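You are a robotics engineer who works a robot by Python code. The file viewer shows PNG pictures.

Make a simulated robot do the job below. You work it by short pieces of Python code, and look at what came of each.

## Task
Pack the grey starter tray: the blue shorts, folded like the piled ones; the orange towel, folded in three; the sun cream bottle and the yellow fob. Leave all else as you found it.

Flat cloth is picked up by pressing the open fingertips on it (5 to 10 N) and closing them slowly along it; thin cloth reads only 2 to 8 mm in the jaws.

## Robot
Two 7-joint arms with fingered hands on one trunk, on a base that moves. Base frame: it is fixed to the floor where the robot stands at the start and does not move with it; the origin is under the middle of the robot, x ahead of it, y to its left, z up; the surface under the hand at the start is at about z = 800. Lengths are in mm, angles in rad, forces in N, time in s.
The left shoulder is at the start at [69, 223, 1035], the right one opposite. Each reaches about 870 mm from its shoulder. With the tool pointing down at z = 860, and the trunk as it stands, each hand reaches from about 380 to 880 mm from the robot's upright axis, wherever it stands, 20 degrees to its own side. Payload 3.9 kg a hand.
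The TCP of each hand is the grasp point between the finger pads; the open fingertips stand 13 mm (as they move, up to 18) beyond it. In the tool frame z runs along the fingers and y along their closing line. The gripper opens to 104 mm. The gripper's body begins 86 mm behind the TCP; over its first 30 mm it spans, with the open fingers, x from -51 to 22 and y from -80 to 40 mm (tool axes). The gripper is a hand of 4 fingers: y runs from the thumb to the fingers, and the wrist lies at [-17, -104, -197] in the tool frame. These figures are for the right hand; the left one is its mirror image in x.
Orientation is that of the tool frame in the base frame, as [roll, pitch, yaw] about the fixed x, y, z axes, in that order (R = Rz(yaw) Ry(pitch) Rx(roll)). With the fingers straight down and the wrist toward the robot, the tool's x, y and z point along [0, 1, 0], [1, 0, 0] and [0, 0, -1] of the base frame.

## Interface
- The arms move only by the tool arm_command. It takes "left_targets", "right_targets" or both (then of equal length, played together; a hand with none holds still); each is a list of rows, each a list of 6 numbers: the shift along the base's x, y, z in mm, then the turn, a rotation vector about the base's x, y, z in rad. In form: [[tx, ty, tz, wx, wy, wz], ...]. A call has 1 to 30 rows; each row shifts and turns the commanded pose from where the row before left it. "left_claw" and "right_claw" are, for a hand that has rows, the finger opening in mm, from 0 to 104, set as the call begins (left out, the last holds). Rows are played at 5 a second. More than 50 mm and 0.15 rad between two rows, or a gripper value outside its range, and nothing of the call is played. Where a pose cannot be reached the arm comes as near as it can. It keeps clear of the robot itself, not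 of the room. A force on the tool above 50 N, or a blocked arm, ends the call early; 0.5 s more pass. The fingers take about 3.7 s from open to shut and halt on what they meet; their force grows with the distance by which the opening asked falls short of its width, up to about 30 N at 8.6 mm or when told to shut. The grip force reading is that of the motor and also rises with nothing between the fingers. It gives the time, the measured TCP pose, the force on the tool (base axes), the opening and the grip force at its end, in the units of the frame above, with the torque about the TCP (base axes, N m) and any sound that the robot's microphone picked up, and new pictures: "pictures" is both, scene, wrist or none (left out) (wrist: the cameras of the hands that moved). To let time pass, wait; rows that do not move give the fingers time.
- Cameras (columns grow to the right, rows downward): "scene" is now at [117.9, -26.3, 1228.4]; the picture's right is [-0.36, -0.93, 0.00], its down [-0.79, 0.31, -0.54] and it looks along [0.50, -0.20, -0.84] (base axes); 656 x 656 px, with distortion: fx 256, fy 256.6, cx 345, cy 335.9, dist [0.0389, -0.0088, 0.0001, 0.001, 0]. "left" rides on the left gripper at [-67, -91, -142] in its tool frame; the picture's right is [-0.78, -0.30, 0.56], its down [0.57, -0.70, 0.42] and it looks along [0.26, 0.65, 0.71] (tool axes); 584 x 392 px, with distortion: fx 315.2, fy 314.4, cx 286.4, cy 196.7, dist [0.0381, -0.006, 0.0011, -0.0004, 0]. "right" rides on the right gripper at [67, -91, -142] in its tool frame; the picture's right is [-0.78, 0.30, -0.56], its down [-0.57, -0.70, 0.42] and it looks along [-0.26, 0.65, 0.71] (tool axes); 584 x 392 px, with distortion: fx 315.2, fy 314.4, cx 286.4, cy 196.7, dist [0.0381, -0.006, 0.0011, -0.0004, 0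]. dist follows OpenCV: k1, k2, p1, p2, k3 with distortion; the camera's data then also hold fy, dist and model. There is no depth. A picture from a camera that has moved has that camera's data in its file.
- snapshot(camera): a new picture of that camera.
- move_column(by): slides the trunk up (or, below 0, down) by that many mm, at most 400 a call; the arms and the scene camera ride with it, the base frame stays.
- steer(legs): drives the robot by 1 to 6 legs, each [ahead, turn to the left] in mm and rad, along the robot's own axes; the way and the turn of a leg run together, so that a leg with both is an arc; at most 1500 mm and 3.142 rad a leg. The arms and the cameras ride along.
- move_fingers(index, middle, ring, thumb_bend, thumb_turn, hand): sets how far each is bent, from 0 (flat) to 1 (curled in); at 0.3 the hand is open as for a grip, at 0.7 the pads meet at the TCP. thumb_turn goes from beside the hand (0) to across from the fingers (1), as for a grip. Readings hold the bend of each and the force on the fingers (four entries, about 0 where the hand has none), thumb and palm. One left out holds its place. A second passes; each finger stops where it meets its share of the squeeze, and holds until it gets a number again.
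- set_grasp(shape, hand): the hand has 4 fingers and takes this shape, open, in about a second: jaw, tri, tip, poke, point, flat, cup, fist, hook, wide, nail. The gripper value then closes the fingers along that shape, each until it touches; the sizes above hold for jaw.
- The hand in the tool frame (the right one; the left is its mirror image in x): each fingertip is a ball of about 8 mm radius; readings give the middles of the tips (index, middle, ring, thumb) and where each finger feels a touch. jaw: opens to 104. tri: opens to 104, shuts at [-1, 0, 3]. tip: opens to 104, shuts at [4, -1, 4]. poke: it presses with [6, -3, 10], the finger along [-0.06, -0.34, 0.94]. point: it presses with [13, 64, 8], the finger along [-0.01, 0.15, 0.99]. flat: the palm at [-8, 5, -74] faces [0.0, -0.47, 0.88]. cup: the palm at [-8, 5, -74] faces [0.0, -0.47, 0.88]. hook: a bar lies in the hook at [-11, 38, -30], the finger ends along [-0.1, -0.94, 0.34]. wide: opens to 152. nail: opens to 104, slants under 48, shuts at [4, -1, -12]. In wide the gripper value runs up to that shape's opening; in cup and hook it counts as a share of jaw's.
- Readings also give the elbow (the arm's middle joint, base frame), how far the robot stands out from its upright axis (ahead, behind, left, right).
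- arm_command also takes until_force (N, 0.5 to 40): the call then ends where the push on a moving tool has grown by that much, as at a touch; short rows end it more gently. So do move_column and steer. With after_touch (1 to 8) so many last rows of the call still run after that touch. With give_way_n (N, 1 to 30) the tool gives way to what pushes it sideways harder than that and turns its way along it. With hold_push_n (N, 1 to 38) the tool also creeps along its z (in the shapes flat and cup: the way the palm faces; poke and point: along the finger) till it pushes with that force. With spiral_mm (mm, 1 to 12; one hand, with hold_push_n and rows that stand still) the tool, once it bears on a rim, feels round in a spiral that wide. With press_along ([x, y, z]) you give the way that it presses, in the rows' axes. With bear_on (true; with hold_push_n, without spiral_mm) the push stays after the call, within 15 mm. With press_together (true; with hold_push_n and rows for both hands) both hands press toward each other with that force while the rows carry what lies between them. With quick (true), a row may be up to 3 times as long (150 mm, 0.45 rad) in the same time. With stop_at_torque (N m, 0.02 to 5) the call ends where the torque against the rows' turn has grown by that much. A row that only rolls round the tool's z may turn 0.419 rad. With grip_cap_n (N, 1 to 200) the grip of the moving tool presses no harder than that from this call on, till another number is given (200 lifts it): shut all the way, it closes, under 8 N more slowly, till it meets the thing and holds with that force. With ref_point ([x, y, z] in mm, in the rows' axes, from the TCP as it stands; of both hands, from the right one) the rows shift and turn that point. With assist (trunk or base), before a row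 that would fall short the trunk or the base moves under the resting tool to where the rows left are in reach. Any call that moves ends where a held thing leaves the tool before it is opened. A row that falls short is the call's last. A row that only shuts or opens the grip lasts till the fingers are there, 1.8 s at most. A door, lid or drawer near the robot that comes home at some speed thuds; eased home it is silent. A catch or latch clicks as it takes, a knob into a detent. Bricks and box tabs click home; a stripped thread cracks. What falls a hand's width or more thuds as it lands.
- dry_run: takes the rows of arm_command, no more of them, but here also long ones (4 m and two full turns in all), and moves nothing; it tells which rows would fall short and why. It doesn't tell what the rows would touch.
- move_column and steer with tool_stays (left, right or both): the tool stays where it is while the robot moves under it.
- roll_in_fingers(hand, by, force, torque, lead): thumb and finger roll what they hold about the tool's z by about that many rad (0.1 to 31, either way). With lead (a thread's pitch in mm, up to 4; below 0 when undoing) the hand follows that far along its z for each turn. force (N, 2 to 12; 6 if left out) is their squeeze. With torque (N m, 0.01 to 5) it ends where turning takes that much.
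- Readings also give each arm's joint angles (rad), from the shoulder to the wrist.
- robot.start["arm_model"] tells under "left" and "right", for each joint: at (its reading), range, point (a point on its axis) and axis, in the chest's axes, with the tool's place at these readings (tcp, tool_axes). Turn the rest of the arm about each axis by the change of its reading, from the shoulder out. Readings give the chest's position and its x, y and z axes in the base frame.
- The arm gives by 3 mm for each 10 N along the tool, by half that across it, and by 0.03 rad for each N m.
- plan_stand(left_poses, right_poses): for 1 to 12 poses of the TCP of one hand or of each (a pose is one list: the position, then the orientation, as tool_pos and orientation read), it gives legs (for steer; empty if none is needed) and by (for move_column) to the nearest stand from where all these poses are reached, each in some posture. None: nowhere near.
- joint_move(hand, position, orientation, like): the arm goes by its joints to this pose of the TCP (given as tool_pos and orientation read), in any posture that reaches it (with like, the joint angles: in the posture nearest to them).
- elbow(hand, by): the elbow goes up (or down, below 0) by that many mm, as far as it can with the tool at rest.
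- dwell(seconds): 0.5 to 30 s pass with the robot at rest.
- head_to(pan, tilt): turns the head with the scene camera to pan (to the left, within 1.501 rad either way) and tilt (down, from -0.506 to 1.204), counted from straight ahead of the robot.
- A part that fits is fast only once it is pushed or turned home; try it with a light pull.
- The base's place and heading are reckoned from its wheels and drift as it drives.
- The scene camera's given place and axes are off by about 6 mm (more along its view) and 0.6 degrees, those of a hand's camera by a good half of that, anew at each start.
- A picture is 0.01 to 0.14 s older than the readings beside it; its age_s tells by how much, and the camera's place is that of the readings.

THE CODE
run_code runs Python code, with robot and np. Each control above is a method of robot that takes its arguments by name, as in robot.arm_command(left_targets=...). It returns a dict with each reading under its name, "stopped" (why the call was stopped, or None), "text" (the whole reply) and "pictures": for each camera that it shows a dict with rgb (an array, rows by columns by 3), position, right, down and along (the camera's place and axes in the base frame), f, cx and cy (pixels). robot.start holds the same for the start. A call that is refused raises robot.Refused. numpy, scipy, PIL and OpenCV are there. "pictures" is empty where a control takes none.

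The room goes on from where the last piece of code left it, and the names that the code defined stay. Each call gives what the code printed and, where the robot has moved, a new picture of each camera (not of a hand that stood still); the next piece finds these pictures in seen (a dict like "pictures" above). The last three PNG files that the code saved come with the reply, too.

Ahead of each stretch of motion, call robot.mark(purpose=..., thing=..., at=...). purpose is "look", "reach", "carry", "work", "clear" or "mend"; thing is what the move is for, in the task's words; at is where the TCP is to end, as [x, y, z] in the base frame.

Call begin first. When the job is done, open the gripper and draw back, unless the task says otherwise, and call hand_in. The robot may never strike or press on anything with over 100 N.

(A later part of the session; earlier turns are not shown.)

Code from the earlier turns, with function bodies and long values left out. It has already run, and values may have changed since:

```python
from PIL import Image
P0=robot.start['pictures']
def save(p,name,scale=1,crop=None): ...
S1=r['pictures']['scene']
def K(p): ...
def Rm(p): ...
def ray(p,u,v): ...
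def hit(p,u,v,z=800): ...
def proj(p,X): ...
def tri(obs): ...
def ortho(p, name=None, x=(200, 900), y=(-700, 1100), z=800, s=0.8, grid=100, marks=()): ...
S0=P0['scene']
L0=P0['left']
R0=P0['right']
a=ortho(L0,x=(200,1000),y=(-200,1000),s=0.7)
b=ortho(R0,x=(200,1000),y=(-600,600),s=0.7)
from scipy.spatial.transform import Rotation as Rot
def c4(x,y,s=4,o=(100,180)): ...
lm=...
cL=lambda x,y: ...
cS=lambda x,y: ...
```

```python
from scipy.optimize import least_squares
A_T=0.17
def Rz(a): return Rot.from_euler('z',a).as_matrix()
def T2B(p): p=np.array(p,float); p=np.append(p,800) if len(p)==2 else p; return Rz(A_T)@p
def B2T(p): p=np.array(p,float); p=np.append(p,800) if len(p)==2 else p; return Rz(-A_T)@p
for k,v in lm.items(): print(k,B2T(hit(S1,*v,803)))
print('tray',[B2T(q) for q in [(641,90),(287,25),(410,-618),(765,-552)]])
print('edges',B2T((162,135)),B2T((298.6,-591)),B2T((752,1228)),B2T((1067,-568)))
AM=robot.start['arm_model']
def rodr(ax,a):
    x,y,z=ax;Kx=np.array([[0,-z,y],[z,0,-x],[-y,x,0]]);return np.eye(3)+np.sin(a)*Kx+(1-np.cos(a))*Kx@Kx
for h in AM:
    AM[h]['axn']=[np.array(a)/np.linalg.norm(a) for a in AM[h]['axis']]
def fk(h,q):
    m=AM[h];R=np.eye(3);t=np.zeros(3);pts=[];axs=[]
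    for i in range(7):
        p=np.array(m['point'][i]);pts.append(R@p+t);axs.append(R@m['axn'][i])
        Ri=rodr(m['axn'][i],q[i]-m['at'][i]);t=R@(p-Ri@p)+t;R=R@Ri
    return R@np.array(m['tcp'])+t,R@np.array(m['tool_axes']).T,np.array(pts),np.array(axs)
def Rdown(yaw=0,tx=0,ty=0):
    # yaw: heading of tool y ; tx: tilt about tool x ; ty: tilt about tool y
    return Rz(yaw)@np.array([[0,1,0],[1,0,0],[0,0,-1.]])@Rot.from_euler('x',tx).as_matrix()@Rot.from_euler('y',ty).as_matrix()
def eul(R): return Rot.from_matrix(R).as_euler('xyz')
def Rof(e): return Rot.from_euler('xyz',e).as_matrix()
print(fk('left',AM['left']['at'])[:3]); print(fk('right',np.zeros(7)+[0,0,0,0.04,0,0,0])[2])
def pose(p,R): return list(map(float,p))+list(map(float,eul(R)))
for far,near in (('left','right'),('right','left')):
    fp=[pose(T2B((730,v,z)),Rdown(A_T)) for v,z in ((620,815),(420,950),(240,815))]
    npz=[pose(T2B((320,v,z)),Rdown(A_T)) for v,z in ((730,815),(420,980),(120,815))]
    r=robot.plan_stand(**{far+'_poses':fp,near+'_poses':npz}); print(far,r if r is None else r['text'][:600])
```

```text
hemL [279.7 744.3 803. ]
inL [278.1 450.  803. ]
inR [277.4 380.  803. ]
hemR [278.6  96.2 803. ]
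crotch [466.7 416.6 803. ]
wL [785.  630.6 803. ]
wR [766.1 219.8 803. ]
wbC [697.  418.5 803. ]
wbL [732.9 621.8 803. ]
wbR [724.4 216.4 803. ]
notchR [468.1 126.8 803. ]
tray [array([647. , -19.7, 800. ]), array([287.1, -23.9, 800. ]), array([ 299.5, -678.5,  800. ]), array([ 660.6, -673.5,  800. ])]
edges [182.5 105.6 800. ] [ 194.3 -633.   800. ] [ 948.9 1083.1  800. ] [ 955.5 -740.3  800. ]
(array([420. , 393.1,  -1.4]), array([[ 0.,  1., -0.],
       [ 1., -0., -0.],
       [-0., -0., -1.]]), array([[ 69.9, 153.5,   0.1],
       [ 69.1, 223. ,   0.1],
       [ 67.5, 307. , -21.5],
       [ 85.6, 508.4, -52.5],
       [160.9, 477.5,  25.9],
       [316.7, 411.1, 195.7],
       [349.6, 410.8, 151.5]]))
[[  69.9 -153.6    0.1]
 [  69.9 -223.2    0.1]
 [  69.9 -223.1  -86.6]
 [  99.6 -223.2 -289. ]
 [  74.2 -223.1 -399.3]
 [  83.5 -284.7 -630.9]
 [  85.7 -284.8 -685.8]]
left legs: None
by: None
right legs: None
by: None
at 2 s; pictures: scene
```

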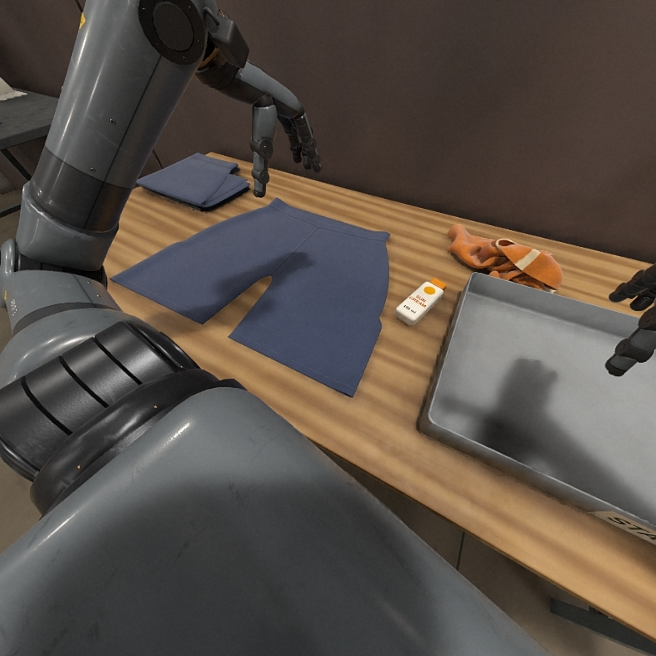

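```python
ST=dict(robot.start); 
def cur(h,st=None):
    st=st or ST
    return np.array(st[h+'_tool_pos'],float),Rof(st[h+'_orientation'])
def rows_from(p0,R0,poses):
    out=[]
    for p,R in poses:
        p=np.array(p,float)
        out.append(list(map(float,p-p0))+list(map(float,Rot.from_matrix(R@R0.T).as_rotvec())));p0,R0=p,R
    return out
import time
t=time.time()
r=robot.dry_run(right_targets=rows_from(*cur('right'),[((420,-100,900),Rdown(0.3)),((380,0,815),Rdown(0.6)),((380,200,815),Rdown(0.9)),((380,330,815),Rdown(1.2))]),
 left_targets=rows_from(*cur('left'),[((600,393,1000),Rdown(0)),((700,400,900),Rdown(0)),((780,300,815),Rdown(0)),((780,400,815),Rdown(0))]))
print(time.time()-t,r.keys()); print(r['text'])
```

```text
0.07456398010253906 dict_keys(['stopped', 'text', 'every row is in reach', 'left fingertips at the last pose, as now bent (base frame)', 'right fingertips at the last pose, as now bent (base frame)', 'pictures'])
every row is in reach
left fingertips at the last pose, as now bent (base frame): [[839.0, 388.0, 812.0], [840.0, 411.0, 811.0], [840.0, 435.0, 815.0], [720.0, 400.0, 814.0]]
right fingertips at the last pose, as now bent (base frame): [[390.0, 389.0, 812.0], [412.0, 382.0, 811.0], [434.0, 372.0, 815.0], [358.0, 274.0, 814.0]]
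at 2 s; pictures: scene
```

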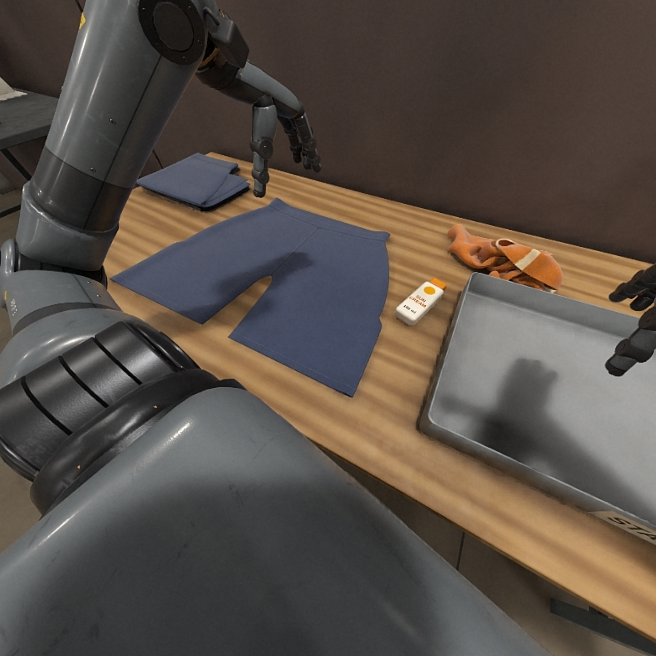

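```python
def to_robot_now(stand,p,R,st=None):
    # stand=(u,v,h) in table frame; pose in table frame -> equivalent pose seen from the present base
    st=st or ST
    x,y,hd=st['robot x, y, heading']
    q=Rz(-stand[2])@(np.array(p,float)-[stand[0],stand[1],0]); Rr=Rz(-stand[2])@R
    return Rz(hd)@q+[x,y,0],Rz(hd)@Rr
def dry(stand,L,Rr):
    a={}
    if L: a['left_targets']=rows_from(*cur('left'),[to_robot_now(stand,*q) for q in L])
    if Rr: a['right_targets']=rows_from(*cur('right'),[to_robot_now(stand,*q) for q in Rr])
    return robot.dry_run(**a)
def fold1(th1,th2,ph1,ph2,n=6):
    L=[((715,595,900),Rdown(ph1))];Rr=[((320,715,900),Rdown(th1))]
    for s in np.linspace(0,1,n+1):
        c,sn=np.cos(np.pi*s),np.sin(np.pi*s)
        L.append(((715,420+175*c,815+175*.7*sn),Rdown(ph1+(ph2-ph1)*s)))
        Rr.append(((320,420+295*c,815+295*.7*sn),Rdown(th1+(th2-th1)*s)))
    return L,Rr
res={}
t=time.time()
for h in (-0.4,-0.2,0,0.2):
  for u0 in (-10,-60):
    line=[]
    for v0 in (250,320,390,460,530):
        r=dry((u0,v0,h),*fold1(1.0,0.5,0,-0.2))
        res[(u0,v0,h)]=r['text']; line.append('OK' if 'every row is in reach' in r['text'] else '--')
    print(h,u0,line)
print(time.time()-t)
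print(res[(-10,390,0)]);print(res[(-60,390,-0.2)])
```

```text
-0.4 -10 ['--', '--', '--', '--', '--']
-0.4 -60 ['--', '--', '--', '--', '--']
-0.2 -10 ['--', '--', '--', '--', '--']
-0.2 -60 ['--', '--', '--', '--', '--']
0 -10 ['--', '--', '--', '--', '--']
0 -60 ['--', '--', '--', '--', '--']
0.2 -10 ['--', '--', '--', '--', '--']
0.2 -60 ['--', '--', '--', '--', '--']
24.054667472839355
left hand would fall short: row 1 (row 1: the arm would meet the other arm; short by 11.0 mm and 0.0 rad; the last pose is in reach with the trunk moved by 50.0 mm; with assist the robot looks for a place from which the rows are in reach)
right hand would fall short: row 1, 7, 8 (row 1: the arm would meet the other arm; short by 13.0 mm and 0.035 rad; another posture of the arm reaches the last pose; with assist the robot looks for a place from which the rows are in reach)
left fingertips at the last pose, as now bent (base frame): [[777.0, -169.0, 812.0], [783.0, -147.0, 811.0], [787.0, -123.0, 815.0], [663.0, -134.0, 814.0]]
right fingertips at the last pose, as now bent (base frame): [[373.0, -227.0, 812.0], [385.0, -247.0, 811.0], [395.0, -269.0, 815.0], [274.0, -295.0, 814.0]]
left hand would fall short: row 1 (row 1: the arm would meet the other arm; short by 11.0 mm and 0.0 rad; another posture of the arm reaches the last pose; with assist the robot looks for a place from which the rows are in reach)
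right hand would fall short: row 1, 7, 8 (row 1: the arm would meet the other arm; short by 25.0 mm and 0.052 rad; another posture of the arm reaches the last pose; with assist the robot looks for a place from which the rows are in reach)
left fingertips at the last pose, as now bent (base frame): [[844.0, -1.0, 812.0], [845.0, 22.0, 811.0], [845.0, 46.0, 815.0], [725.0, 11.0, 814.0]]
right fingertips at the last pose, as now bent (base frame): [[459.0, -138.0, 812.0], [475.0, -155.0, 811.0], [489.0, -174.0, 815.0], [376.0, -224.0, 814.0]]
at 2 s; pictures: scene
```

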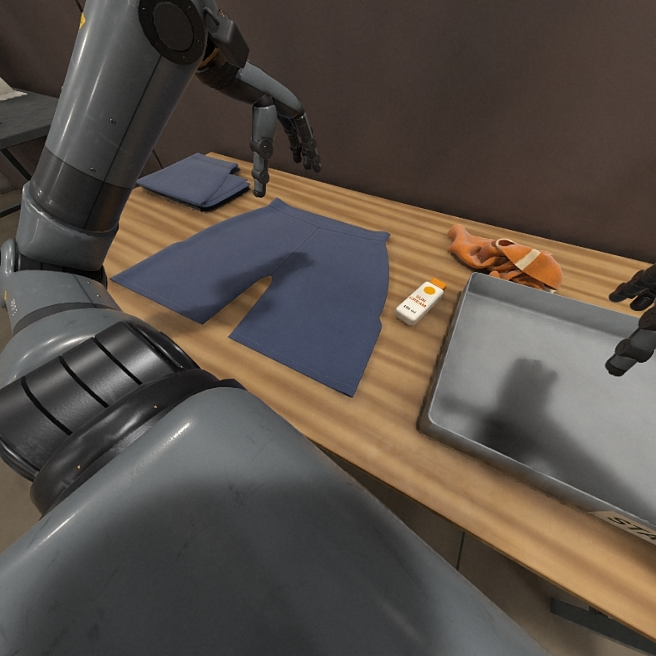

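```python
import re
def brief(t): return ' | '.join(l.replace('would fall short','').replace('; with assist the robot looks for a place from which the rows are in reach','') for l in t.split('\n') if 'fingertips' not in l)
for k,v in res.items():
    if k[2]>=-0.2 and k[1]>=320 and k[1]<=460: print(k,brief(v))
```

```text
(-10, 320, -0.2) left hand : row 5, 6, 7, 8 (row 5: joint 1, 2 at its end (1 is at the shoulder); short by 33.0 mm and 0.0 rad; another posture of the arm reaches the last pose) | right hand : row 1, 2 (row 1: the arm would meet the robot's body; short by 94.0 mm and 0.175 rad; another posture of the arm reaches the last pose)
(-10, 390, -0.2) left hand : row 2, 3, 4, 5, 6, 7, 8 (row 2: joint 1, 2 at its end (1 is at the shoulder); short by 9.0 mm and 0.0 rad; another posture of the arm reaches the last pose) | right hand : row 1, 2, 7, 8 (row 1: the arm would meet the robot's body; short by 12.0 mm and 0.035 rad; another posture of the arm reaches the last pose)
(-10, 460, -0.2) left hand : row 1, 2, 3 (row 1: the arm would meet the other arm; short by 11.0 mm and 0.0 rad; another posture of the arm reaches the last pose) | right hand : row 1, 7, 8 (row 1: the arm would meet the other arm; short by 19.0 mm and 0.052 rad; another posture of the arm reaches the last pose)
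(-60, 320, -0.2) left hand : row 1, 2, 3, 4, 5 (row 1: the arm would meet the other arm; short by 16.0 mm and 0.017 rad; another posture of the arm reaches the last pose) | right hand : row 1, 2, 3, 4, 5 (row 1: the arm would meet the robot's body; short by 91.0 mm and 0.192 rad; another posture of the arm reaches the last pose)
(-60, 390, -0.2) left hand : row 1 (row 1: the arm would meet the other arm; short by 11.0 mm and 0.0 rad; another posture of the arm reaches the last pose) | right hand : row 1, 7, 8 (row 1: the arm would meet the other arm; short by 25.0 mm and 0.052 rad; another posture of the arm reaches the last pose)
(-60, 460, -0.2) left hand : row 8 (row 8: the arm is stretched; short by 65.0 mm and 0.035 rad; no clear posture reaches the last pose from here; it does with the base 100.0 mm ahead and 0.0 to the left; it does with the tool turned by [0.0, -0.524, 0.0] rad about the base axes) | right hand : row 7, 8 (row 7: joint 7 at its end (1 is at the shoulder); short by 116.0 mm and 0.07 rad; another posture of the arm reaches the last pose)
(-10, 320, 0) right hand : row 8 (row 8: joint 1, 4 at its end (1 is at the shoulder); short by 86.0 mm and 0.07 rad; the last pose is in reach with the trunk moved by 50.0 mm)
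(-10, 390, 0) left hand : row 1 (row 1: the arm would meet the other arm; short by 11.0 mm and 0.0 rad; the last pose is in reach with the trunk moved by 50.0 mm) | right hand : row 1, 7, 8 (row 1: the arm would meet the other arm; short by 13.0 mm and 0.035 rad; another posture of the arm reaches the last pose)
(-10, 460, 0) left hand : row 7, 8 (row 7: the arm would meet the robot's body; short by 18.0 mm and 0.0 rad; no clear posture reaches the last pose from here; it does with the base 100.0 mm ahead and 0.0 to the left and the trunk moved by -150.0; it does with the tool turned by [-0.436, -0.297, 0.0] rad about the base axes) | right hand : row 7, 8 (row 7: joint 7 at its end (1 is at the shoulder); short by 96.0 mm and 0.052 rad; another posture of the arm reaches the last pose)
(-60, 320, 0) left hand : row 1 (row 1: the arm would meet the other arm; short by 49.0 mm and 0.0 rad; another posture of the arm reaches the last pose) | right hand : row 1 (row 1: the arm would meet the other arm; short by 71.0 mm and 0.14 rad; another posture of the arm reaches the last pose)
(-60, 390, 0) left hand : row 1, 7, 8 (row 1: the arm would meet the other arm; short by 25.0 mm and 0.0 rad; no clear posture reaches the last pose from here; it does with the base 100.0 mm ahead and 0.0 to the left and the trunk moved by -150.0) | right hand : row 1, 7, 8 (row 1: the arm would meet the other arm; short by 26.0 mm and 0.052 rad; another posture of the arm reaches the last pose)
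(-60, 460, 0) left hand : row 1, 6, 7, 8 (row 1: the arm would meet the other arm; short by 13.0 mm and 0.0 rad; no clear posture reaches the last pose from here; it does with the base 200.0 mm ahead and 0.0 to the left and the trunk moved by -150.0) | right hand : row 1, 7, 8 (row 1: the arm would meet the other arm; short by 11.0 mm and 0.035 rad; another posture of the arm reaches the last pose)
(-10, 320, 0.2) left hand : row 1 (row 1: the arm would meet the other arm; short by 58.0 mm and 0.017 rad; no clear posture reaches the last pose from here; it does with the base 100.0 mm ahead and 0.0 to the left and the trunk moved by 150.0; it does with the tool turned by [-0.489, -0.192, 0.0] rad about the base axes) | right hand : row 1, 7, 8 (row 1: the arm would meet the other arm; short by 56.0 mm and 0.105 rad; the last pose is in reach with the trunk moved by 100.0 mm)
(-10, 390, 0.2) left hand : row 1, 7, 8 (row 1: the arm would meet the other arm; short by 26.0 mm and 0.017 rad; no clear posture reaches the last pose from here; it does with the base 200.0 mm ahead and 0.0 to the left and the trunk moved by 150.0) | right hand : row 1, 4, 7, 8 (row 1: the arm would meet the other arm; short by 14.0 mm and 0.035 rad; the last pose is in reach with the trunk moved by 50.0 mm)
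(-10, 460, 0.2) left hand : row 6, 7, 8 (row 6: the arm would meet the robot's body; short by 56.0 mm and 0.017 rad; no clear posture reaches the last pose from here) | right hand : row 3, 7, 8 (row 3: the arm would meet the other arm; short by 32.0 mm and 0.017 rad; another posture of the arm reaches the last pose)
(-60, 320, 0.2) left hand : row 1, 6, 7, 8 (row 1: the arm would meet the other arm; short by 64.0 mm and 0.017 rad; no clear posture reaches the last pose from here; it does with the base 200.0 mm ahead and 0.0 to the left and the trunk moved by 150.0) | right hand : row 1 (row 1: the arm would meet the other arm; short by 54.0 mm and 0.105 rad; another posture of the arm reaches the last pose)
(-60, 390, 0.2) left hand : row 1, 5, 6, 7, 8 (row 1: the arm would meet the other arm; short by 38.0 mm and 0.017 rad; no clear posture reaches the last pose from here; it does with the base 300.0 mm ahead and 0.0 to the left) | right hand : row 1, 7, 8 (row 1: the arm would meet the other arm; short by 23.0 mm and 0.052 rad; another posture of the arm reaches the last pose)
(-60, 460, 0.2) left hand : row 1, 4, 5, 6, 7, 8 (row 1: the arm would meet the other arm; short by 13.0 mm and 0.0 rad; no clear posture reaches the last pose from here) | right hand : row 7, 8 (row 7: joint 7 at its end (1 is at the shoulder); short by 120.0 mm and 0.07 rad; another posture of the arm reaches the last pose)
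at 2 s; pictures: none, as the robot has not moved
```

```python
def fold1(th1,th2,ph1,ph2,n=4,ty=0):
    L=[((715,640,1000),Rdown(ph1)),((715,595,900),Rdown(ph1))];Rr=[((400,380,950),Rdown(th1*.6)),((320,715,900),Rdown(th1))]
    for s in np.linspace(0,1,n+1):
        c,sn=np.cos(np.pi*s),np.sin(np.pi*s)
        L.append(((715,420+175*c,815+175*.7*sn),Rdown(ph1+(ph2-ph1)*s)))
        Rr.append(((320,420+295*c,815+295*.7*sn),Rdown(th1+(th2-th1)*s)))
    return L,Rr
def short(t):
    if 'every row is in reach' in t: return 'OK'
    return ' | '.join(re.sub(r'\(1 is at the shoulder\)|hand would fall short|the arm|would','',l.split(' and ')[0]) for l in t.split('\n') if 'fall short' in l)
for stand in [(-40,380,-0.1),(-40,420,-0.2),(-60,380,-0.15),(-20,380,0)]:
  for th1,th2 in [(0.3,0),(0.6,0),(0.9,0),(0.6,-0.4)]:
    print(stand,th1,th2,short(dry(stand,*fold1(th1,th2,0,-0.3))['text']))
```

```text
(-40, 380, -0.1) 0.3 0 left : row 4 (row 4:   meet the other arm; short by 68.0 mm | right : row 2, 3, 4 (row 2:   meet the other arm; short by 98.0 mm
(-40, 380, -0.1) 0.6 0 left : row 4 (row 4:   meet the other arm; short by 93.0 mm | right : row 2, 3, 7 (row 2:   meet the other arm; short by 78.0 mm
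(-40, 380, -0.1) 0.9 0 left : row 3 (row 3:   meet the other arm; short by 76.0 mm | right : row 2 (row 2:   meet the other arm; short by 47.0 mm
(-40, 380, -0.1) 0.6 -0.4 left : row 4 (row 4:   meet the other arm; short by 93.0 mm | right : row 2, 3, 7 (row 2:   meet the other arm; short by 78.0 mm
(-40, 420, -0.2) 0.3 0 left : row 4 (row 4:   meet the other arm; short by 68.0 mm | right : row 2, 3, 4 (row 2:   meet the other arm; short by 85.0 mm
(-40, 420, -0.2) 0.6 0 left : row 4 (row 4:   meet the other arm; short by 84.0 mm | right : row 2, 3, 4 (row 2:   meet the other arm; short by 64.0 mm
(-40, 420, -0.2) 0.9 0 left : row 3 (row 3:   meet the other arm; short by 33.0 mm | right : row 2, 3 (row 2:   meet the other arm; short by 31.0 mm
(-40, 420, -0.2) 0.6 -0.4 left : row 4 (row 4:   meet the other arm; short by 68.0 mm | right : row 2, 3, 4 (row 2:   meet the other arm; short by 64.0 mm
(-60, 380, -0.15) 0.3 0 left : row 4 (row 4:   meet the other arm; short by 82.0 mm | right : row 2, 3, 4 (row 2:   meet the other arm; short by 99.0 mm
(-60, 380, -0.15) 0.6 0 left : row 3 (row 3:   meet the other arm; short by 33.0 mm | right : row 2, 3 (row 2:   meet the other arm; short by 79.0 mm
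(-60, 380, -0.15) 0.9 0 left : row 3 (row 3:   meet the other arm; short by 76.0 mm | right : row 2 (row 2:   meet the other arm; short by 50.0 mm
(-60, 380, -0.15) 0.6 -0.4 left : row 3 (row 3:   meet the other arm; short by 33.0 mm | right : row 2, 3 (row 2:   meet the other arm; short by 79.0 mm
(-20, 380, 0) 0.3 0 left : row 4 (row 4:   meet the other arm; short by 68.0 mm | right : row 2, 3, 4, 6, 7 (row 2:   meet the other arm; short by 95.0 mm
(-20, 380, 0) 0.6 0 left : row 4 (row 4:   meet the other arm; short by 93.0 mm | right : row 2, 3, 7 (row 2:   meet the other arm; short by 71.0 mm
(-20, 380, 0) 0.9 0 left : row 3 (row 3:   meet the other arm; short by 76.0 mm | right : row 2, 7 (row 2:   meet the other arm; short by 42.0 mm
(-20, 380, 0) 0.6 -0.4 left : row 4 (row 4:   meet the other arm; short by 93.0 mm | right : row 2, 3, 6, 7 (row 2:   meet the other arm; short by 71.0 mm
at 2 s; pictures: scene
```

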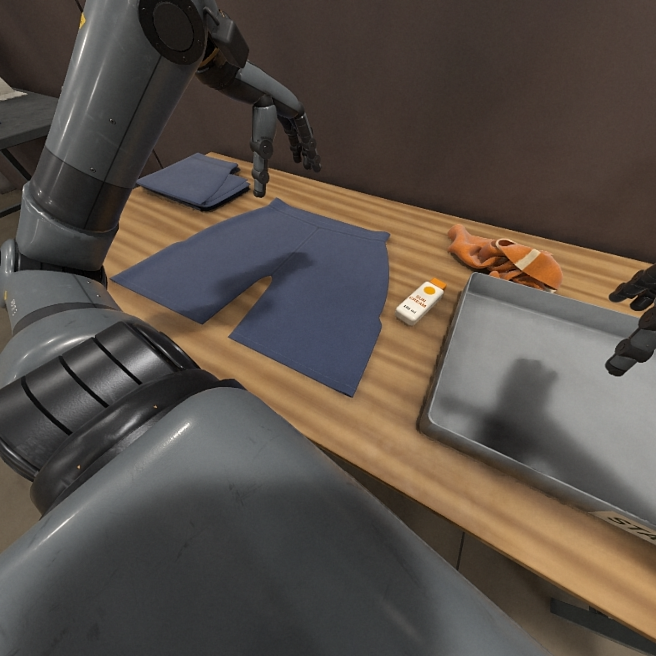

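```python
def Rx_(a): return Rot.from_euler('x',a).as_matrix()
def Ry_(a): return Rot.from_euler('y',a).as_matrix()
def fold1b(P,n=4):
    dz=P['dz']
    L=[((715,640,1050-dz),Rdown(P['ph1'])),((715,595,880-dz),Rdown(P['ph1']))];Rr=[((380,420,920-dz),Rdown(P['th1']*.6)),((320,715,870-dz),Rdown(P['th1']))]
    for s in np.linspace(0,1,n+1):
        c,sn=np.cos(np.pi*s),np.sin(np.pi*s)
        L.append(((715,420+175*c,815-dz+175*.7*sn),Ry_(-P['tau']*s)@Rdown(P['ph1']+(P['ph2']-P['ph1'])*s)))
        Rr.append(((320,420+295*c,815-dz+295*.55*sn),Rx_(P['rho']*s)@Rdown(P['th1']+(P['th2']-P['th1'])*s)))
    return L,Rr
def score(t):
    if 'every row is in reach' in t: return 0
    s=0
    for l in t.split('\n'):
        if 'fall short' in l:
            n=len(re.search(r'row ([\d, ]+)',l).group(1).split(','))
            m=re.search(r'short by ([\d.]+) mm',l); s+=n*10+(float(m.group(1)) if m else 50)
    return s
rng=np.random.default_rng(0);found=[]
t=time.time()
while time.time()-t<50:
    P=dict(u0=rng.uniform(-70,-10),v0=rng.uniform(400,560),h=rng.uniform(-.45,.05),dz=rng.uniform(0,150),th1=rng.uniform(.8,1.4),th2=rng.uniform(-.3,.2),rho=rng.uniform(0,.5),ph1=rng.uniform(-.5,.2),ph2=rng.uniform(-.5,0),tau=rng.uniform(0.1,.5))
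    tx=dry((P['u0'],P['v0'],P['h']),*fold1b(P))['text'];found.append((score(tx),P,short(tx)))
found.sort(key=lambda a:a[0]);print(len(found))
for s,P,tx in found[:14]: print(s,{k:round(v,2) for k,v in P.items()},tx)
```

```text
131
0 {'u0': -28.69, 'v0': 462.23, 'h': -0.38, 'dz': 108.22, 'th1': 1.12, 'th2': -0.14, 'rho': 0.24, 'ph1': 0.12, 'ph2': -0.03, 'tau': 0.24} OK
0 {'u0': -35.71, 'v0': 451.5, 'h': -0.15, 'dz': 50.69, 'th1': 1.03, 'th2': 0.15, 'rho': 0.11, 'ph1': -0.06, 'ph2': -0.46, 'tau': 0.43} OK
0 {'u0': -33.14, 'v0': 404.54, 'h': -0.09, 'dz': 2.4, 'th1': 1.25, 'th2': -0.04, 'rho': 0.46, 'ph1': -0.45, 'ph2': -0.08, 'tau': 0.13} OK
0 {'u0': -50.82, 'v0': 430.0, 'h': -0.11, 'dz': 29.27, 'th1': 1.15, 'th2': 0.0, 'rho': 0.48, 'ph1': -0.45, 'ph2': -0.25, 'tau': 0.4} OK
0 {'u0': -27.35, 'v0': 473.66, 'h': -0.2, 'dz': 118.45, 'th1': 0.86, 'th2': -0.01, 'rho': 0.1, 'ph1': 0.07, 'ph2': -0.26, 'tau': 0.5} OK
0 {'u0': -46.52, 'v0': 411.8, 'h': -0.21, 'dz': 64.28, 'th1': 1.05, 'th2': -0.01, 'rho': 0.06, 'ph1': 0.15, 'ph2': -0.16, 'tau': 0.43} OK
0 {'u0': -20.69, 'v0': 493.6, 'h': -0.21, 'dz': 38.42, 'th1': 0.84, 'th2': -0.29, 'rho': 0.29, 'ph1': -0.37, 'ph2': -0.01, 'tau': 0.14} OK
0 {'u0': -42.87, 'v0': 463.15, 'h': -0.33, 'dz': 112.31, 'th1': 1.19, 'th2': 0.06, 'rho': 0.04, 'ph1': -0.25, 'ph2': -0.24, 'tau': 0.27} OK
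0 {'u0': -38.3, 'v0': 436.24, 'h': -0.06, 'dz': 25.51, 'th1': 1.15, 'th2': -0.03, 'rho': 0.34, 'ph1': 0.03, 'ph2': -0.45, 'tau': 0.35} OK
0 {'u0': -49.58, 'v0': 448.51, 'h': -0.18, 'dz': 91.85, 'th1': 1.17, 'th2': -0.11, 'rho': 0.28, 'ph1': 0.19, 'ph2': -0.29, 'tau': 0.44} OK
0 {'u0': -43.13, 'v0': 465.06, 'h': -0.3, 'dz': 34.71, 'th1': 1.19, 'th2': -0.17, 'rho': 0.43, 'ph1': -0.31, 'ph2': -0.16, 'tau': 0.33} OK
0 {'u0': -32.29, 'v0': 543.27, 'h': -0.37, 'dz': 22.47, 'th1': 0.87, 'th2': -0.26, 'rho': 0.27, 'ph1': -0.38, 'ph2': -0.1, 'tau': 0.11} OK
0 {'u0': -47.52, 'v0': 475.71, 'h': -0.34, 'dz': 53.39, 'th1': 0.93, 'th2': -0.16, 'rho': 0.46, 'ph1': -0.21, 'ph2': -0.31, 'tau': 0.34} OK
0 {'u0': -44.75, 'v0': 460.54, 'h': -0.39, 'dz': 64.04, 'th1': 1.17, 'th2': -0.11, 'rho': 0.35, 'ph1': -0.34, 'ph2': -0.43, 'tau': 0.4} OK
at 2 s; pictures: scene
```

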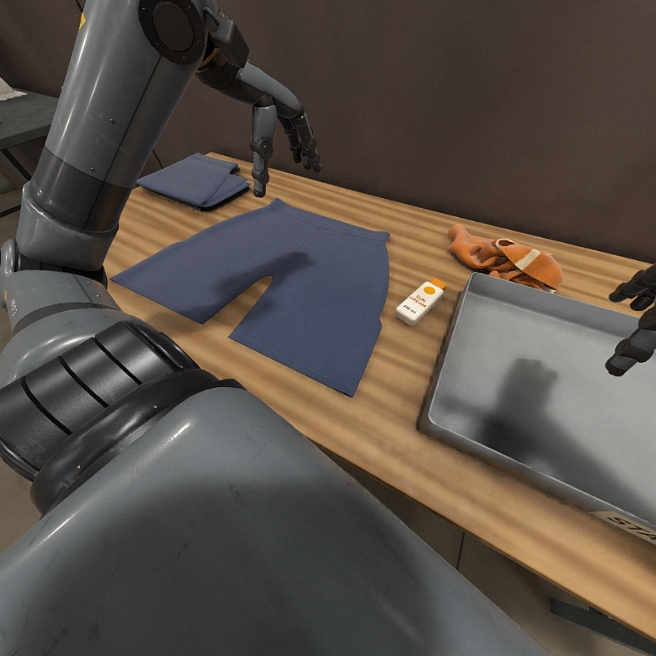

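```python
robot.mark(purpose="look",thing="the way along the table",at=[420,393,1033])
r=robot.head_to(pan=1.5,tilt=0.6);S2=r['pictures']['scene']
print([hit(S1,*q,760) for q in [(55,98),(45,135),(0,148)]],[hit(S0,*q,800) for q in [(476,122),(585,175),(505,114)]])
```

```text
[array([ 721.6, 2702.4,  760. ]), array([ 449.2, 2087. ,  760. ]), array([ 268.8, 2070.7,  760. ])] [array([1124.7, -981.6,  800. ]), array([  654.1, -1040.8,   800. ]), array([ 1142.9, -1136.1,   800. ])]
at 3 s; pictures: scene
```

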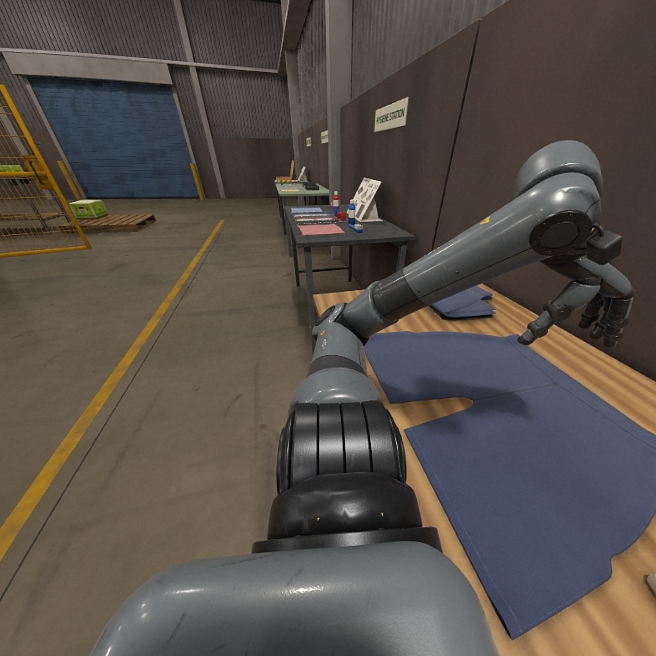

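```python
def upd(r):
    global ST
    for k,v in r.items():
        if k not in('pictures','text'): ST[k]=v
    return r
def wrap(a): return (a+np.pi)%(2*np.pi)-np.pi
def legs_to(stand,back=False):
    x,y,hd=ST['robot x, y, heading'];g=T2B(stand[:2])[:2];d=g-[x,y];a=np.arctan2(d[1],d[0]);L=np.linalg.norm(d)
    if back: a=wrap(a+np.pi);L=-L
    return [[0,float(wrap(a-hd))],[float(L),0],[0,float(wrap(stand[2]+A_T-a))]]
def stand_now():
    x,y,hd=ST['robot x, y, heading'];q=B2T((x,y));return (round(q[0],1),round(q[1],1),round(hd-A_T,3))
def status(r=None):
    r=r or ST
    print('t',r['t'],'stopped',r.get('stopped'),'stand',stand_now(),'chest z',r['chest position'][2])
    for h in('left','right'):
        print(' ',h,'T',B2T(r[h+'_tool_pos']),'F',r[h+'_force'],'open',r[h+'_opening'],'grip',r[h+'_gripper_force'],'ff',r[h+'_finger forces'],'q',r[h+'_joint angles'])
    for l in (r.get('text') or '').split('\n'):
        if not re.match(r'(left_|right_|t:|trunk|robot x|stands|chest|head)',l) and l.strip(): print('  #',l)
lg=legs_to((-40,445,-0.22),True);print(lg)
robot.mark(purpose="reach",thing="the blue shorts",at=T2B((450,720,1090)).tolist())
upd(robot.head_to(pan=0.15,tilt=0.9))
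r=upd(robot.steer(legs=lg));status(r)
r=upd(robot.move_column(by=60));status(r)
S3=robot.snapshot(camera='scene')['pictures']['scene']
def orthoT(p,name=None,u=(150,1000),v=(-200,1200),z=802,s=1,grid=100,marks=()):
    q=dict(p);M=Rz(-A_T)
    for k in('position','right','down','along'): q[k]=M@np.array(p[k],float)
    return ortho(q,name,u,v,z,s,grid,marks)
orthoT(S3,'o.png')
```

```text
[[0, -1.3220658181914093], [-447.82063714166594, 0], [0, 1.2700658181914095]]
t 14.4 stopped None stand (np.float64(-48.5), np.float64(446.2), -0.234) chest z 1034.6
  left T [ 452.9  732.9 1032.9] F [0.0, -0.1, 0.1] open 103.7 grip 0.0 ff [0.0, 0.1, 0.0, 0.0, 0.0, 0.0] q [-0.035, 1.318, 0.771, 2.306, 1.489, -1.756, 0.55]
  right T [372.1 242.9 991.7] F [-0.1, 0.2, 0.0] open 103.7 grip 0.1 ff [0.0, 0.0, 0.0, 0.0, 0.1, 0.1] q [1.302, 1.243, -0.672, 2.147, -1.815, 1.686, -2.03]
t 15.7 stopped None stand (np.float64(-48.5), np.float64(446.2), -0.236) chest z 1092.7
  left T [ 453.   732.8 1091.8] F [0.2, -0.1, 0.0] open 103.7 grip 0.1 ff [0.0, 0.0, 0.0, 0.0, 0.0, 0.1] q [-0.037, 1.321, 0.775, 2.304, 1.492, -1.756, 0.55]
  right T [ 372.5  243.2 1051. ] F [-0.1, -0.1, 0.0] open 103.7 grip 0.0 ff [0.1, 0.1, 0.0, 0.0, 0.0, 0.1] q [1.311, 1.244, -0.679, 2.143, -1.812, 1.686, -2.03]
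at 16 s; pictures: scene, right, left, o.png
```

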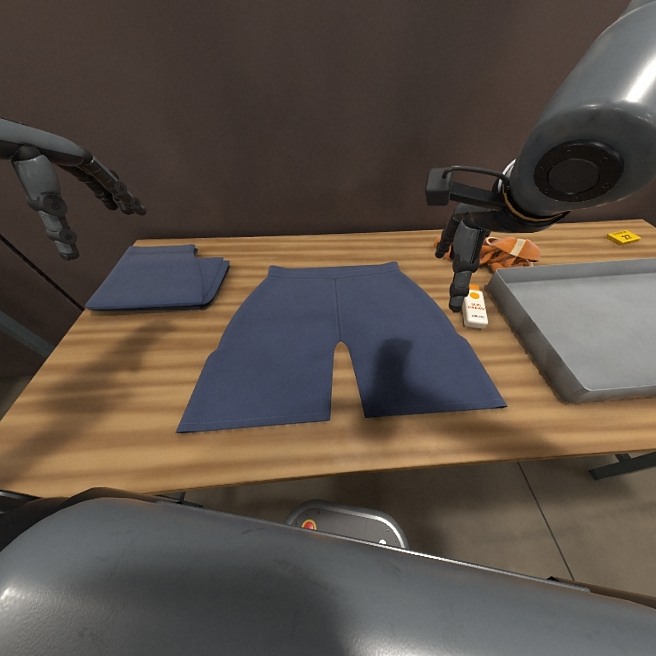

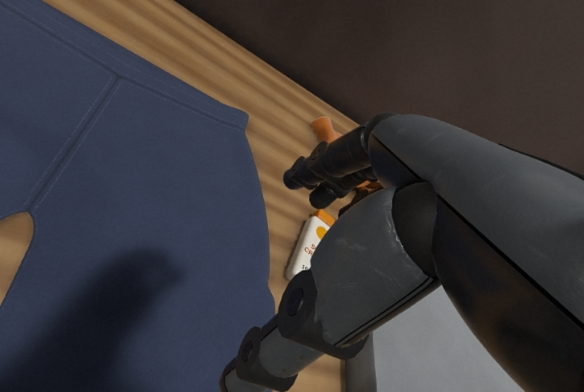

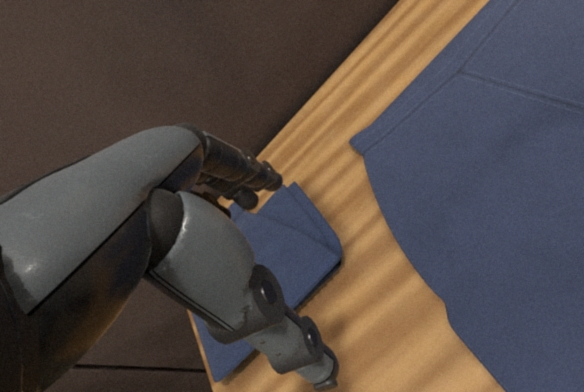

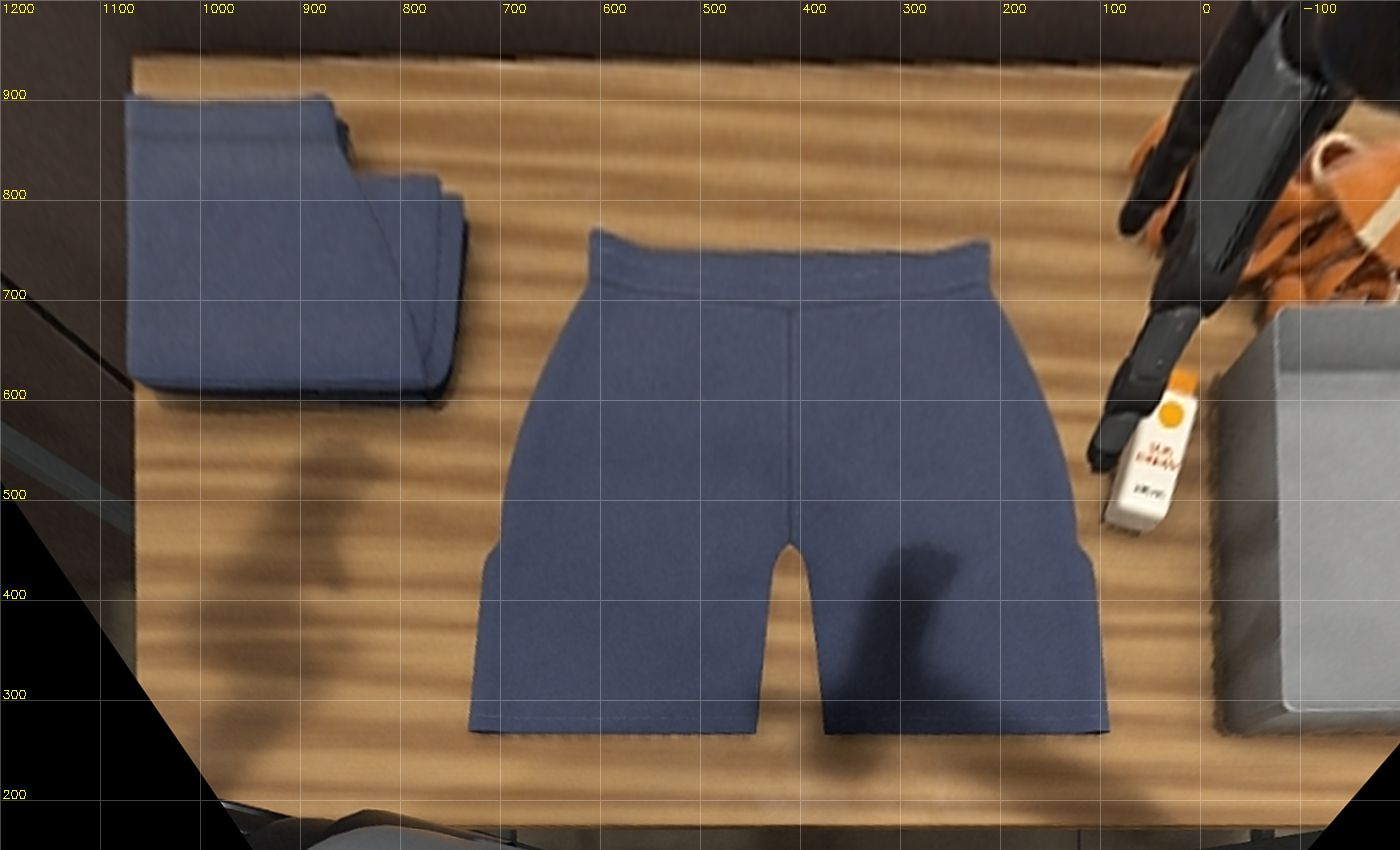

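```python
L1=seen['left'];R1=seen['right']
save(S3,'a.png',8,(75,230,245,325))
save(L1,'b.png',5,(170,160,370,392))
a=orthoT(L1,u=(250,1000),v=(350,1100),s=.9);b=orthoT(R1,u=(250,1000),v=(-100,650),s=.9)
Image.fromarray(np.hstack([a,b])).save('o.png')
```

```text
at 16 s; pictures: a.png, b.png, o.png
```

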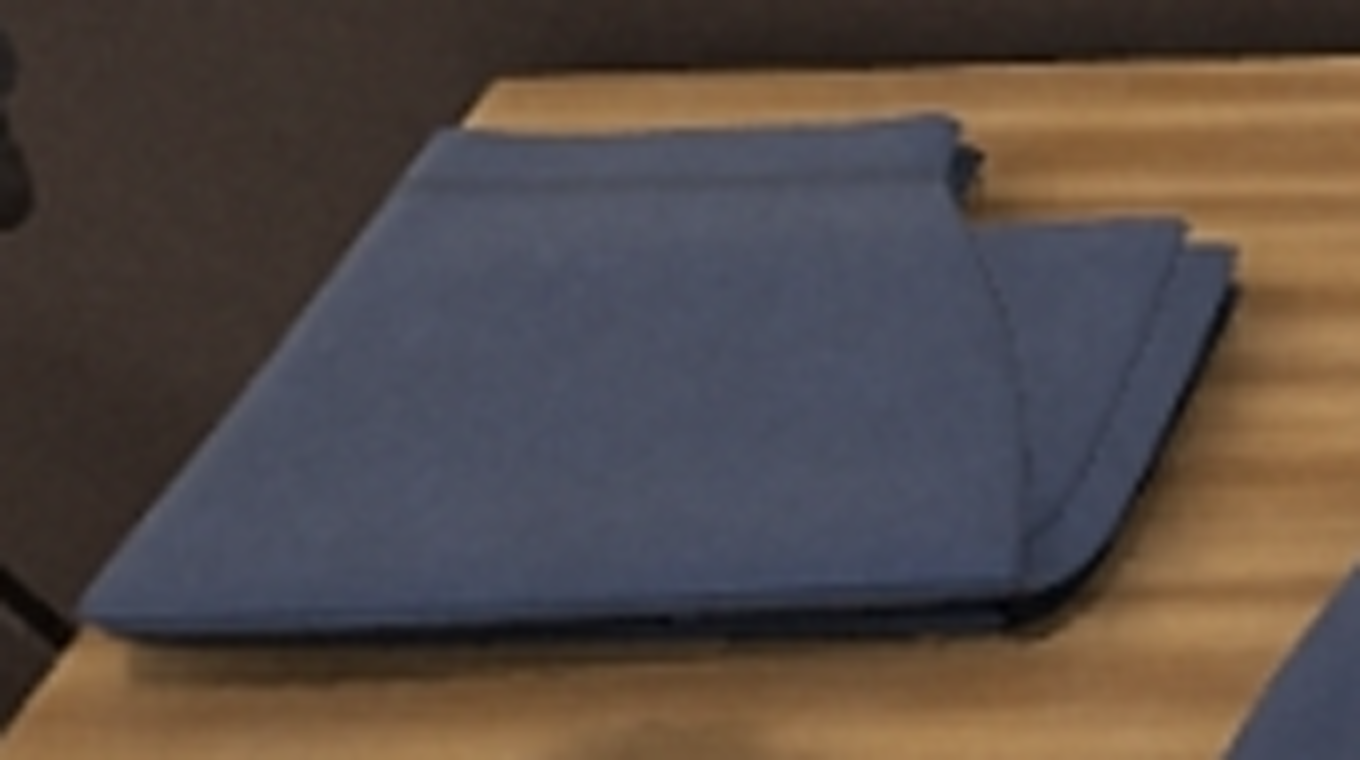

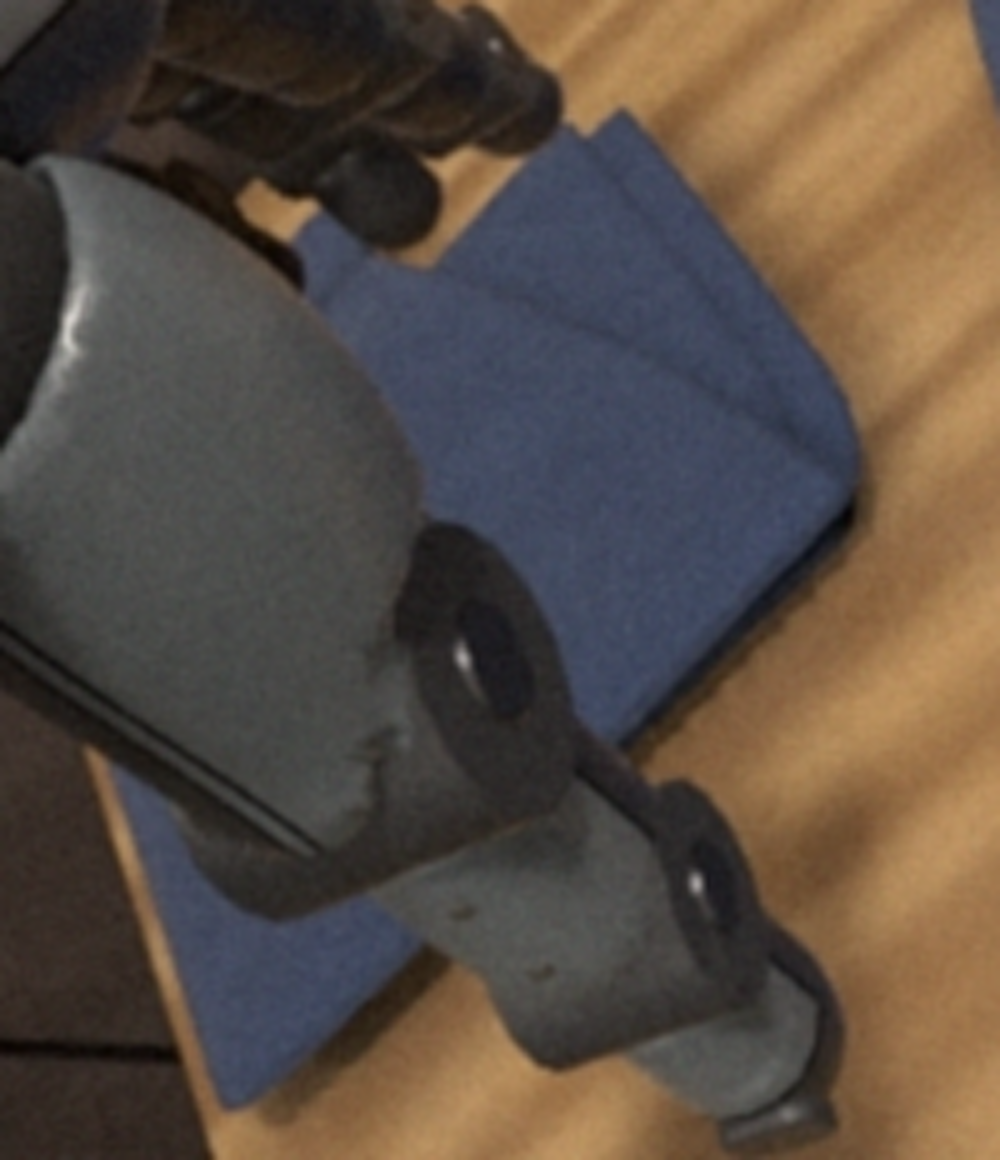

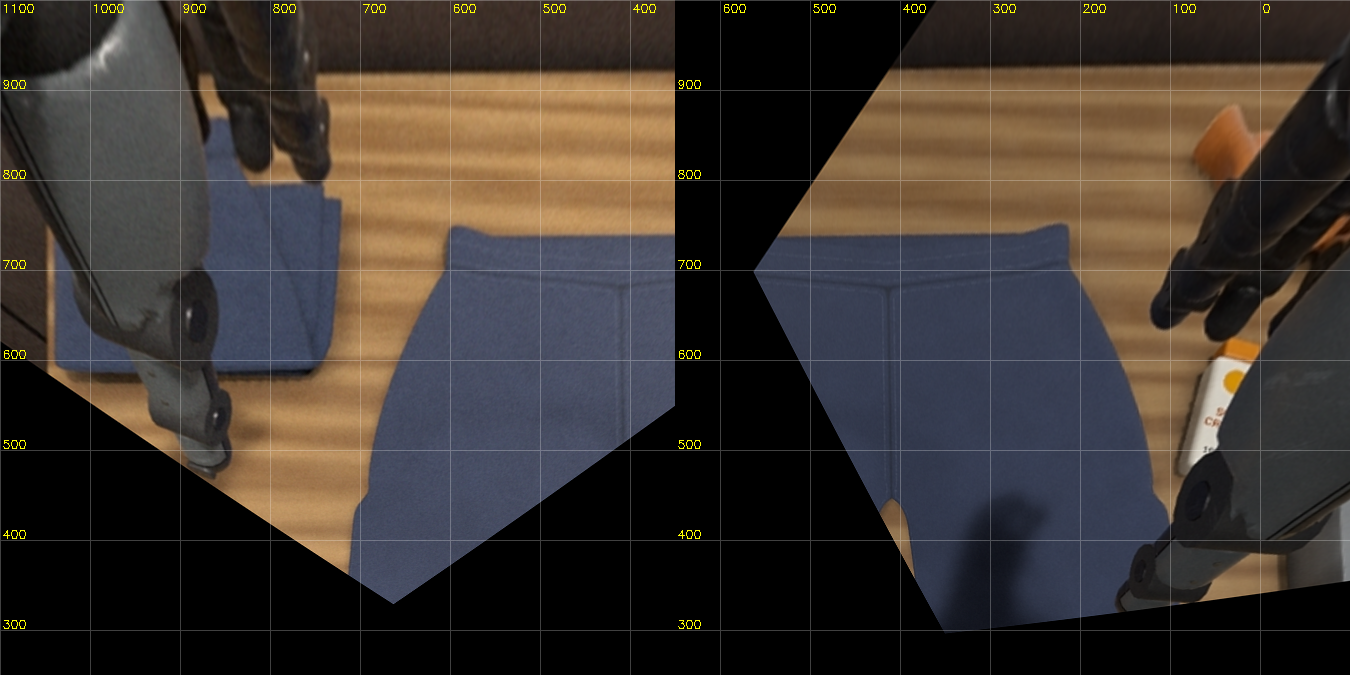

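```python
from scipy.interpolate import PchipInterpolator,CubicSpline
from scipy.spatial.transform import Slerp,RotationSpline
RT=Rz(A_T)
def curT(h):
    p,R=cur(h);return RT.T@p,RT.T@R
def sample(start,wps,ts,n,ease=True):
    P=np.array([start[0]]+[np.array(w[0],float) for w in wps]);Rs=Rot.from_matrix([start[1]]+[w[1] for w in wps])
    s=np.arange(1,n+1)/n
    if ease: s=0.5*s+0.5*(1-np.cos(np.pi*s))/2
    s=np.clip(s,0,1)
    pp=PchipInterpolator(ts,P)(s);rr=Slerp(ts,Rs)(s).as_matrix()
    return list(zip(pp,rr))
def plan(L=None,R=None,step=40,rot=0.12,n=None,ease=True,starts=None):
    W={h:w for h,w in(('left',L),('right',R)) if w}
    S={h:(starts[h] if starts else curT(h)) for h in W}
    m=len(next(iter(W.values())));seg=np.zeros(m)
    for h,w in W.items():
        assert len(w)==m
        prev=S[h]
        for i,q in enumerate(w):
            seg[i]=max(seg[i],np.linalg.norm(np.array(q[0])-prev[0])/step,Rot.from_matrix(q[1]@prev[1].T).magnitude()/rot,1e-3);prev=(np.array(q[0],float),q[1])
    ts=np.concatenate([[0],np.cumsum(seg)/seg.sum()]);ts[-1]=1
    N=n or max(1,int(np.ceil(seg.sum())))
    while True:
        out={h:rows_from(RT@S[h][0],RT@S[h][1],[(RT@p,RT@r) for p,r in sample(S[h],W[h],ts,N,ease)]) for h in W}
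        if all(np.linalg.norm(r[:3])<=49 and np.linalg.norm(r[3:])<=0.147 for h in out for r in out[h]): break
        N+=1
    return {h+'_targets':v for h,v in out.items()}
def check(*plans):
    a={}
    for p in plans:
        for k,v in p.items(): a.setdefault(k,[]).extend(v)
    n=len(next(iter(a.values())))
    k=int(np.ceil(n/30))
    b={}
    for key,v in a.items():
        o=[]
        for i in range(0,n,k):
            ch=v[i:i+k];Rr=Rot.identity()
            for r in ch: Rr=Rot.from_rotvec(r[3:])*Rr
            o.append(list(map(float,np.sum([r[:3] for r in ch],0)))+list(map(float,Rr.as_rotvec())))
        b[key]=o
    return n,k,brief(robot.dry_run(**b)['text'])
def go(p,show=True,still=0,**kw):
    p={k:v+[[0.]*6]*still for k,v in p.items()}
    n=len(next(iter(p.values())))
    for i in range(0,n,30):
        k2=dict(kw)
        if i+30<n: k2.pop('pictures',None)
        r=upd(robot.arm_command(**{k:v[i:i+30] for k,v in p.items()},**k2))
        if r['stopped']: break
    if show: status(r)
    return r
GL=(np.array([695,583,850.]),Rdown(-0.2));GR=(np.array([296,682,850.]),Rdown(1.2))
pa=plan(L=[((620,660,1010),Rdown(-0.2)),((690,590,900),Rdown(-0.2)),GL],R=[((350,420,930),Rdown(0.6)),((305,650,875),Rdown(1.15)),GR])
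def foldpath(pl,pr,el,er,Rl0,Rr0,n=8,k=.78):
    L=[];R=[]
    for s in np.linspace(0,1,n+1)[1:]:
        c,sn=np.cos(np.pi*s),np.sin(np.pi*s);w=(1-c)/2
        def pt(a,b,kk): return np.array([a[0]+(b[0]-a[0])*w,a[1]+(b[1]-a[1])*w,a[2]+(b[2]-a[2])*s+kk*abs(a[1]-b[1])/2*sn])
        L.append((pt(pl,el,k),Ry_(-0.38*w)@Rdown(-0.2)))
        R.append((pt(pr,er,k),Rx_(0.4*w)@Rdown(1.2-1.15*w)))
    return L,R
pl=np.array([673,587,812.]);pr=np.array([288,661,812.])
pb=plan(L=[(pl,GL[1])],R=[(pr,GR[1])],starts={'left':GL,'right':GR})
L,R=foldpath(pl,pr,(673,240,830),(288,165,830),None,None)
pc=plan(L=L,R=R,starts={'left':(pl,GL[1]),'right':(pr,GR[1])})
print(check(pa));print(check(pa,pb,pc))
```

```text
(16, 1, 'every row is in reach')
(37, 2, 'every row is in reach')
at 16 s; pictures: scene
```

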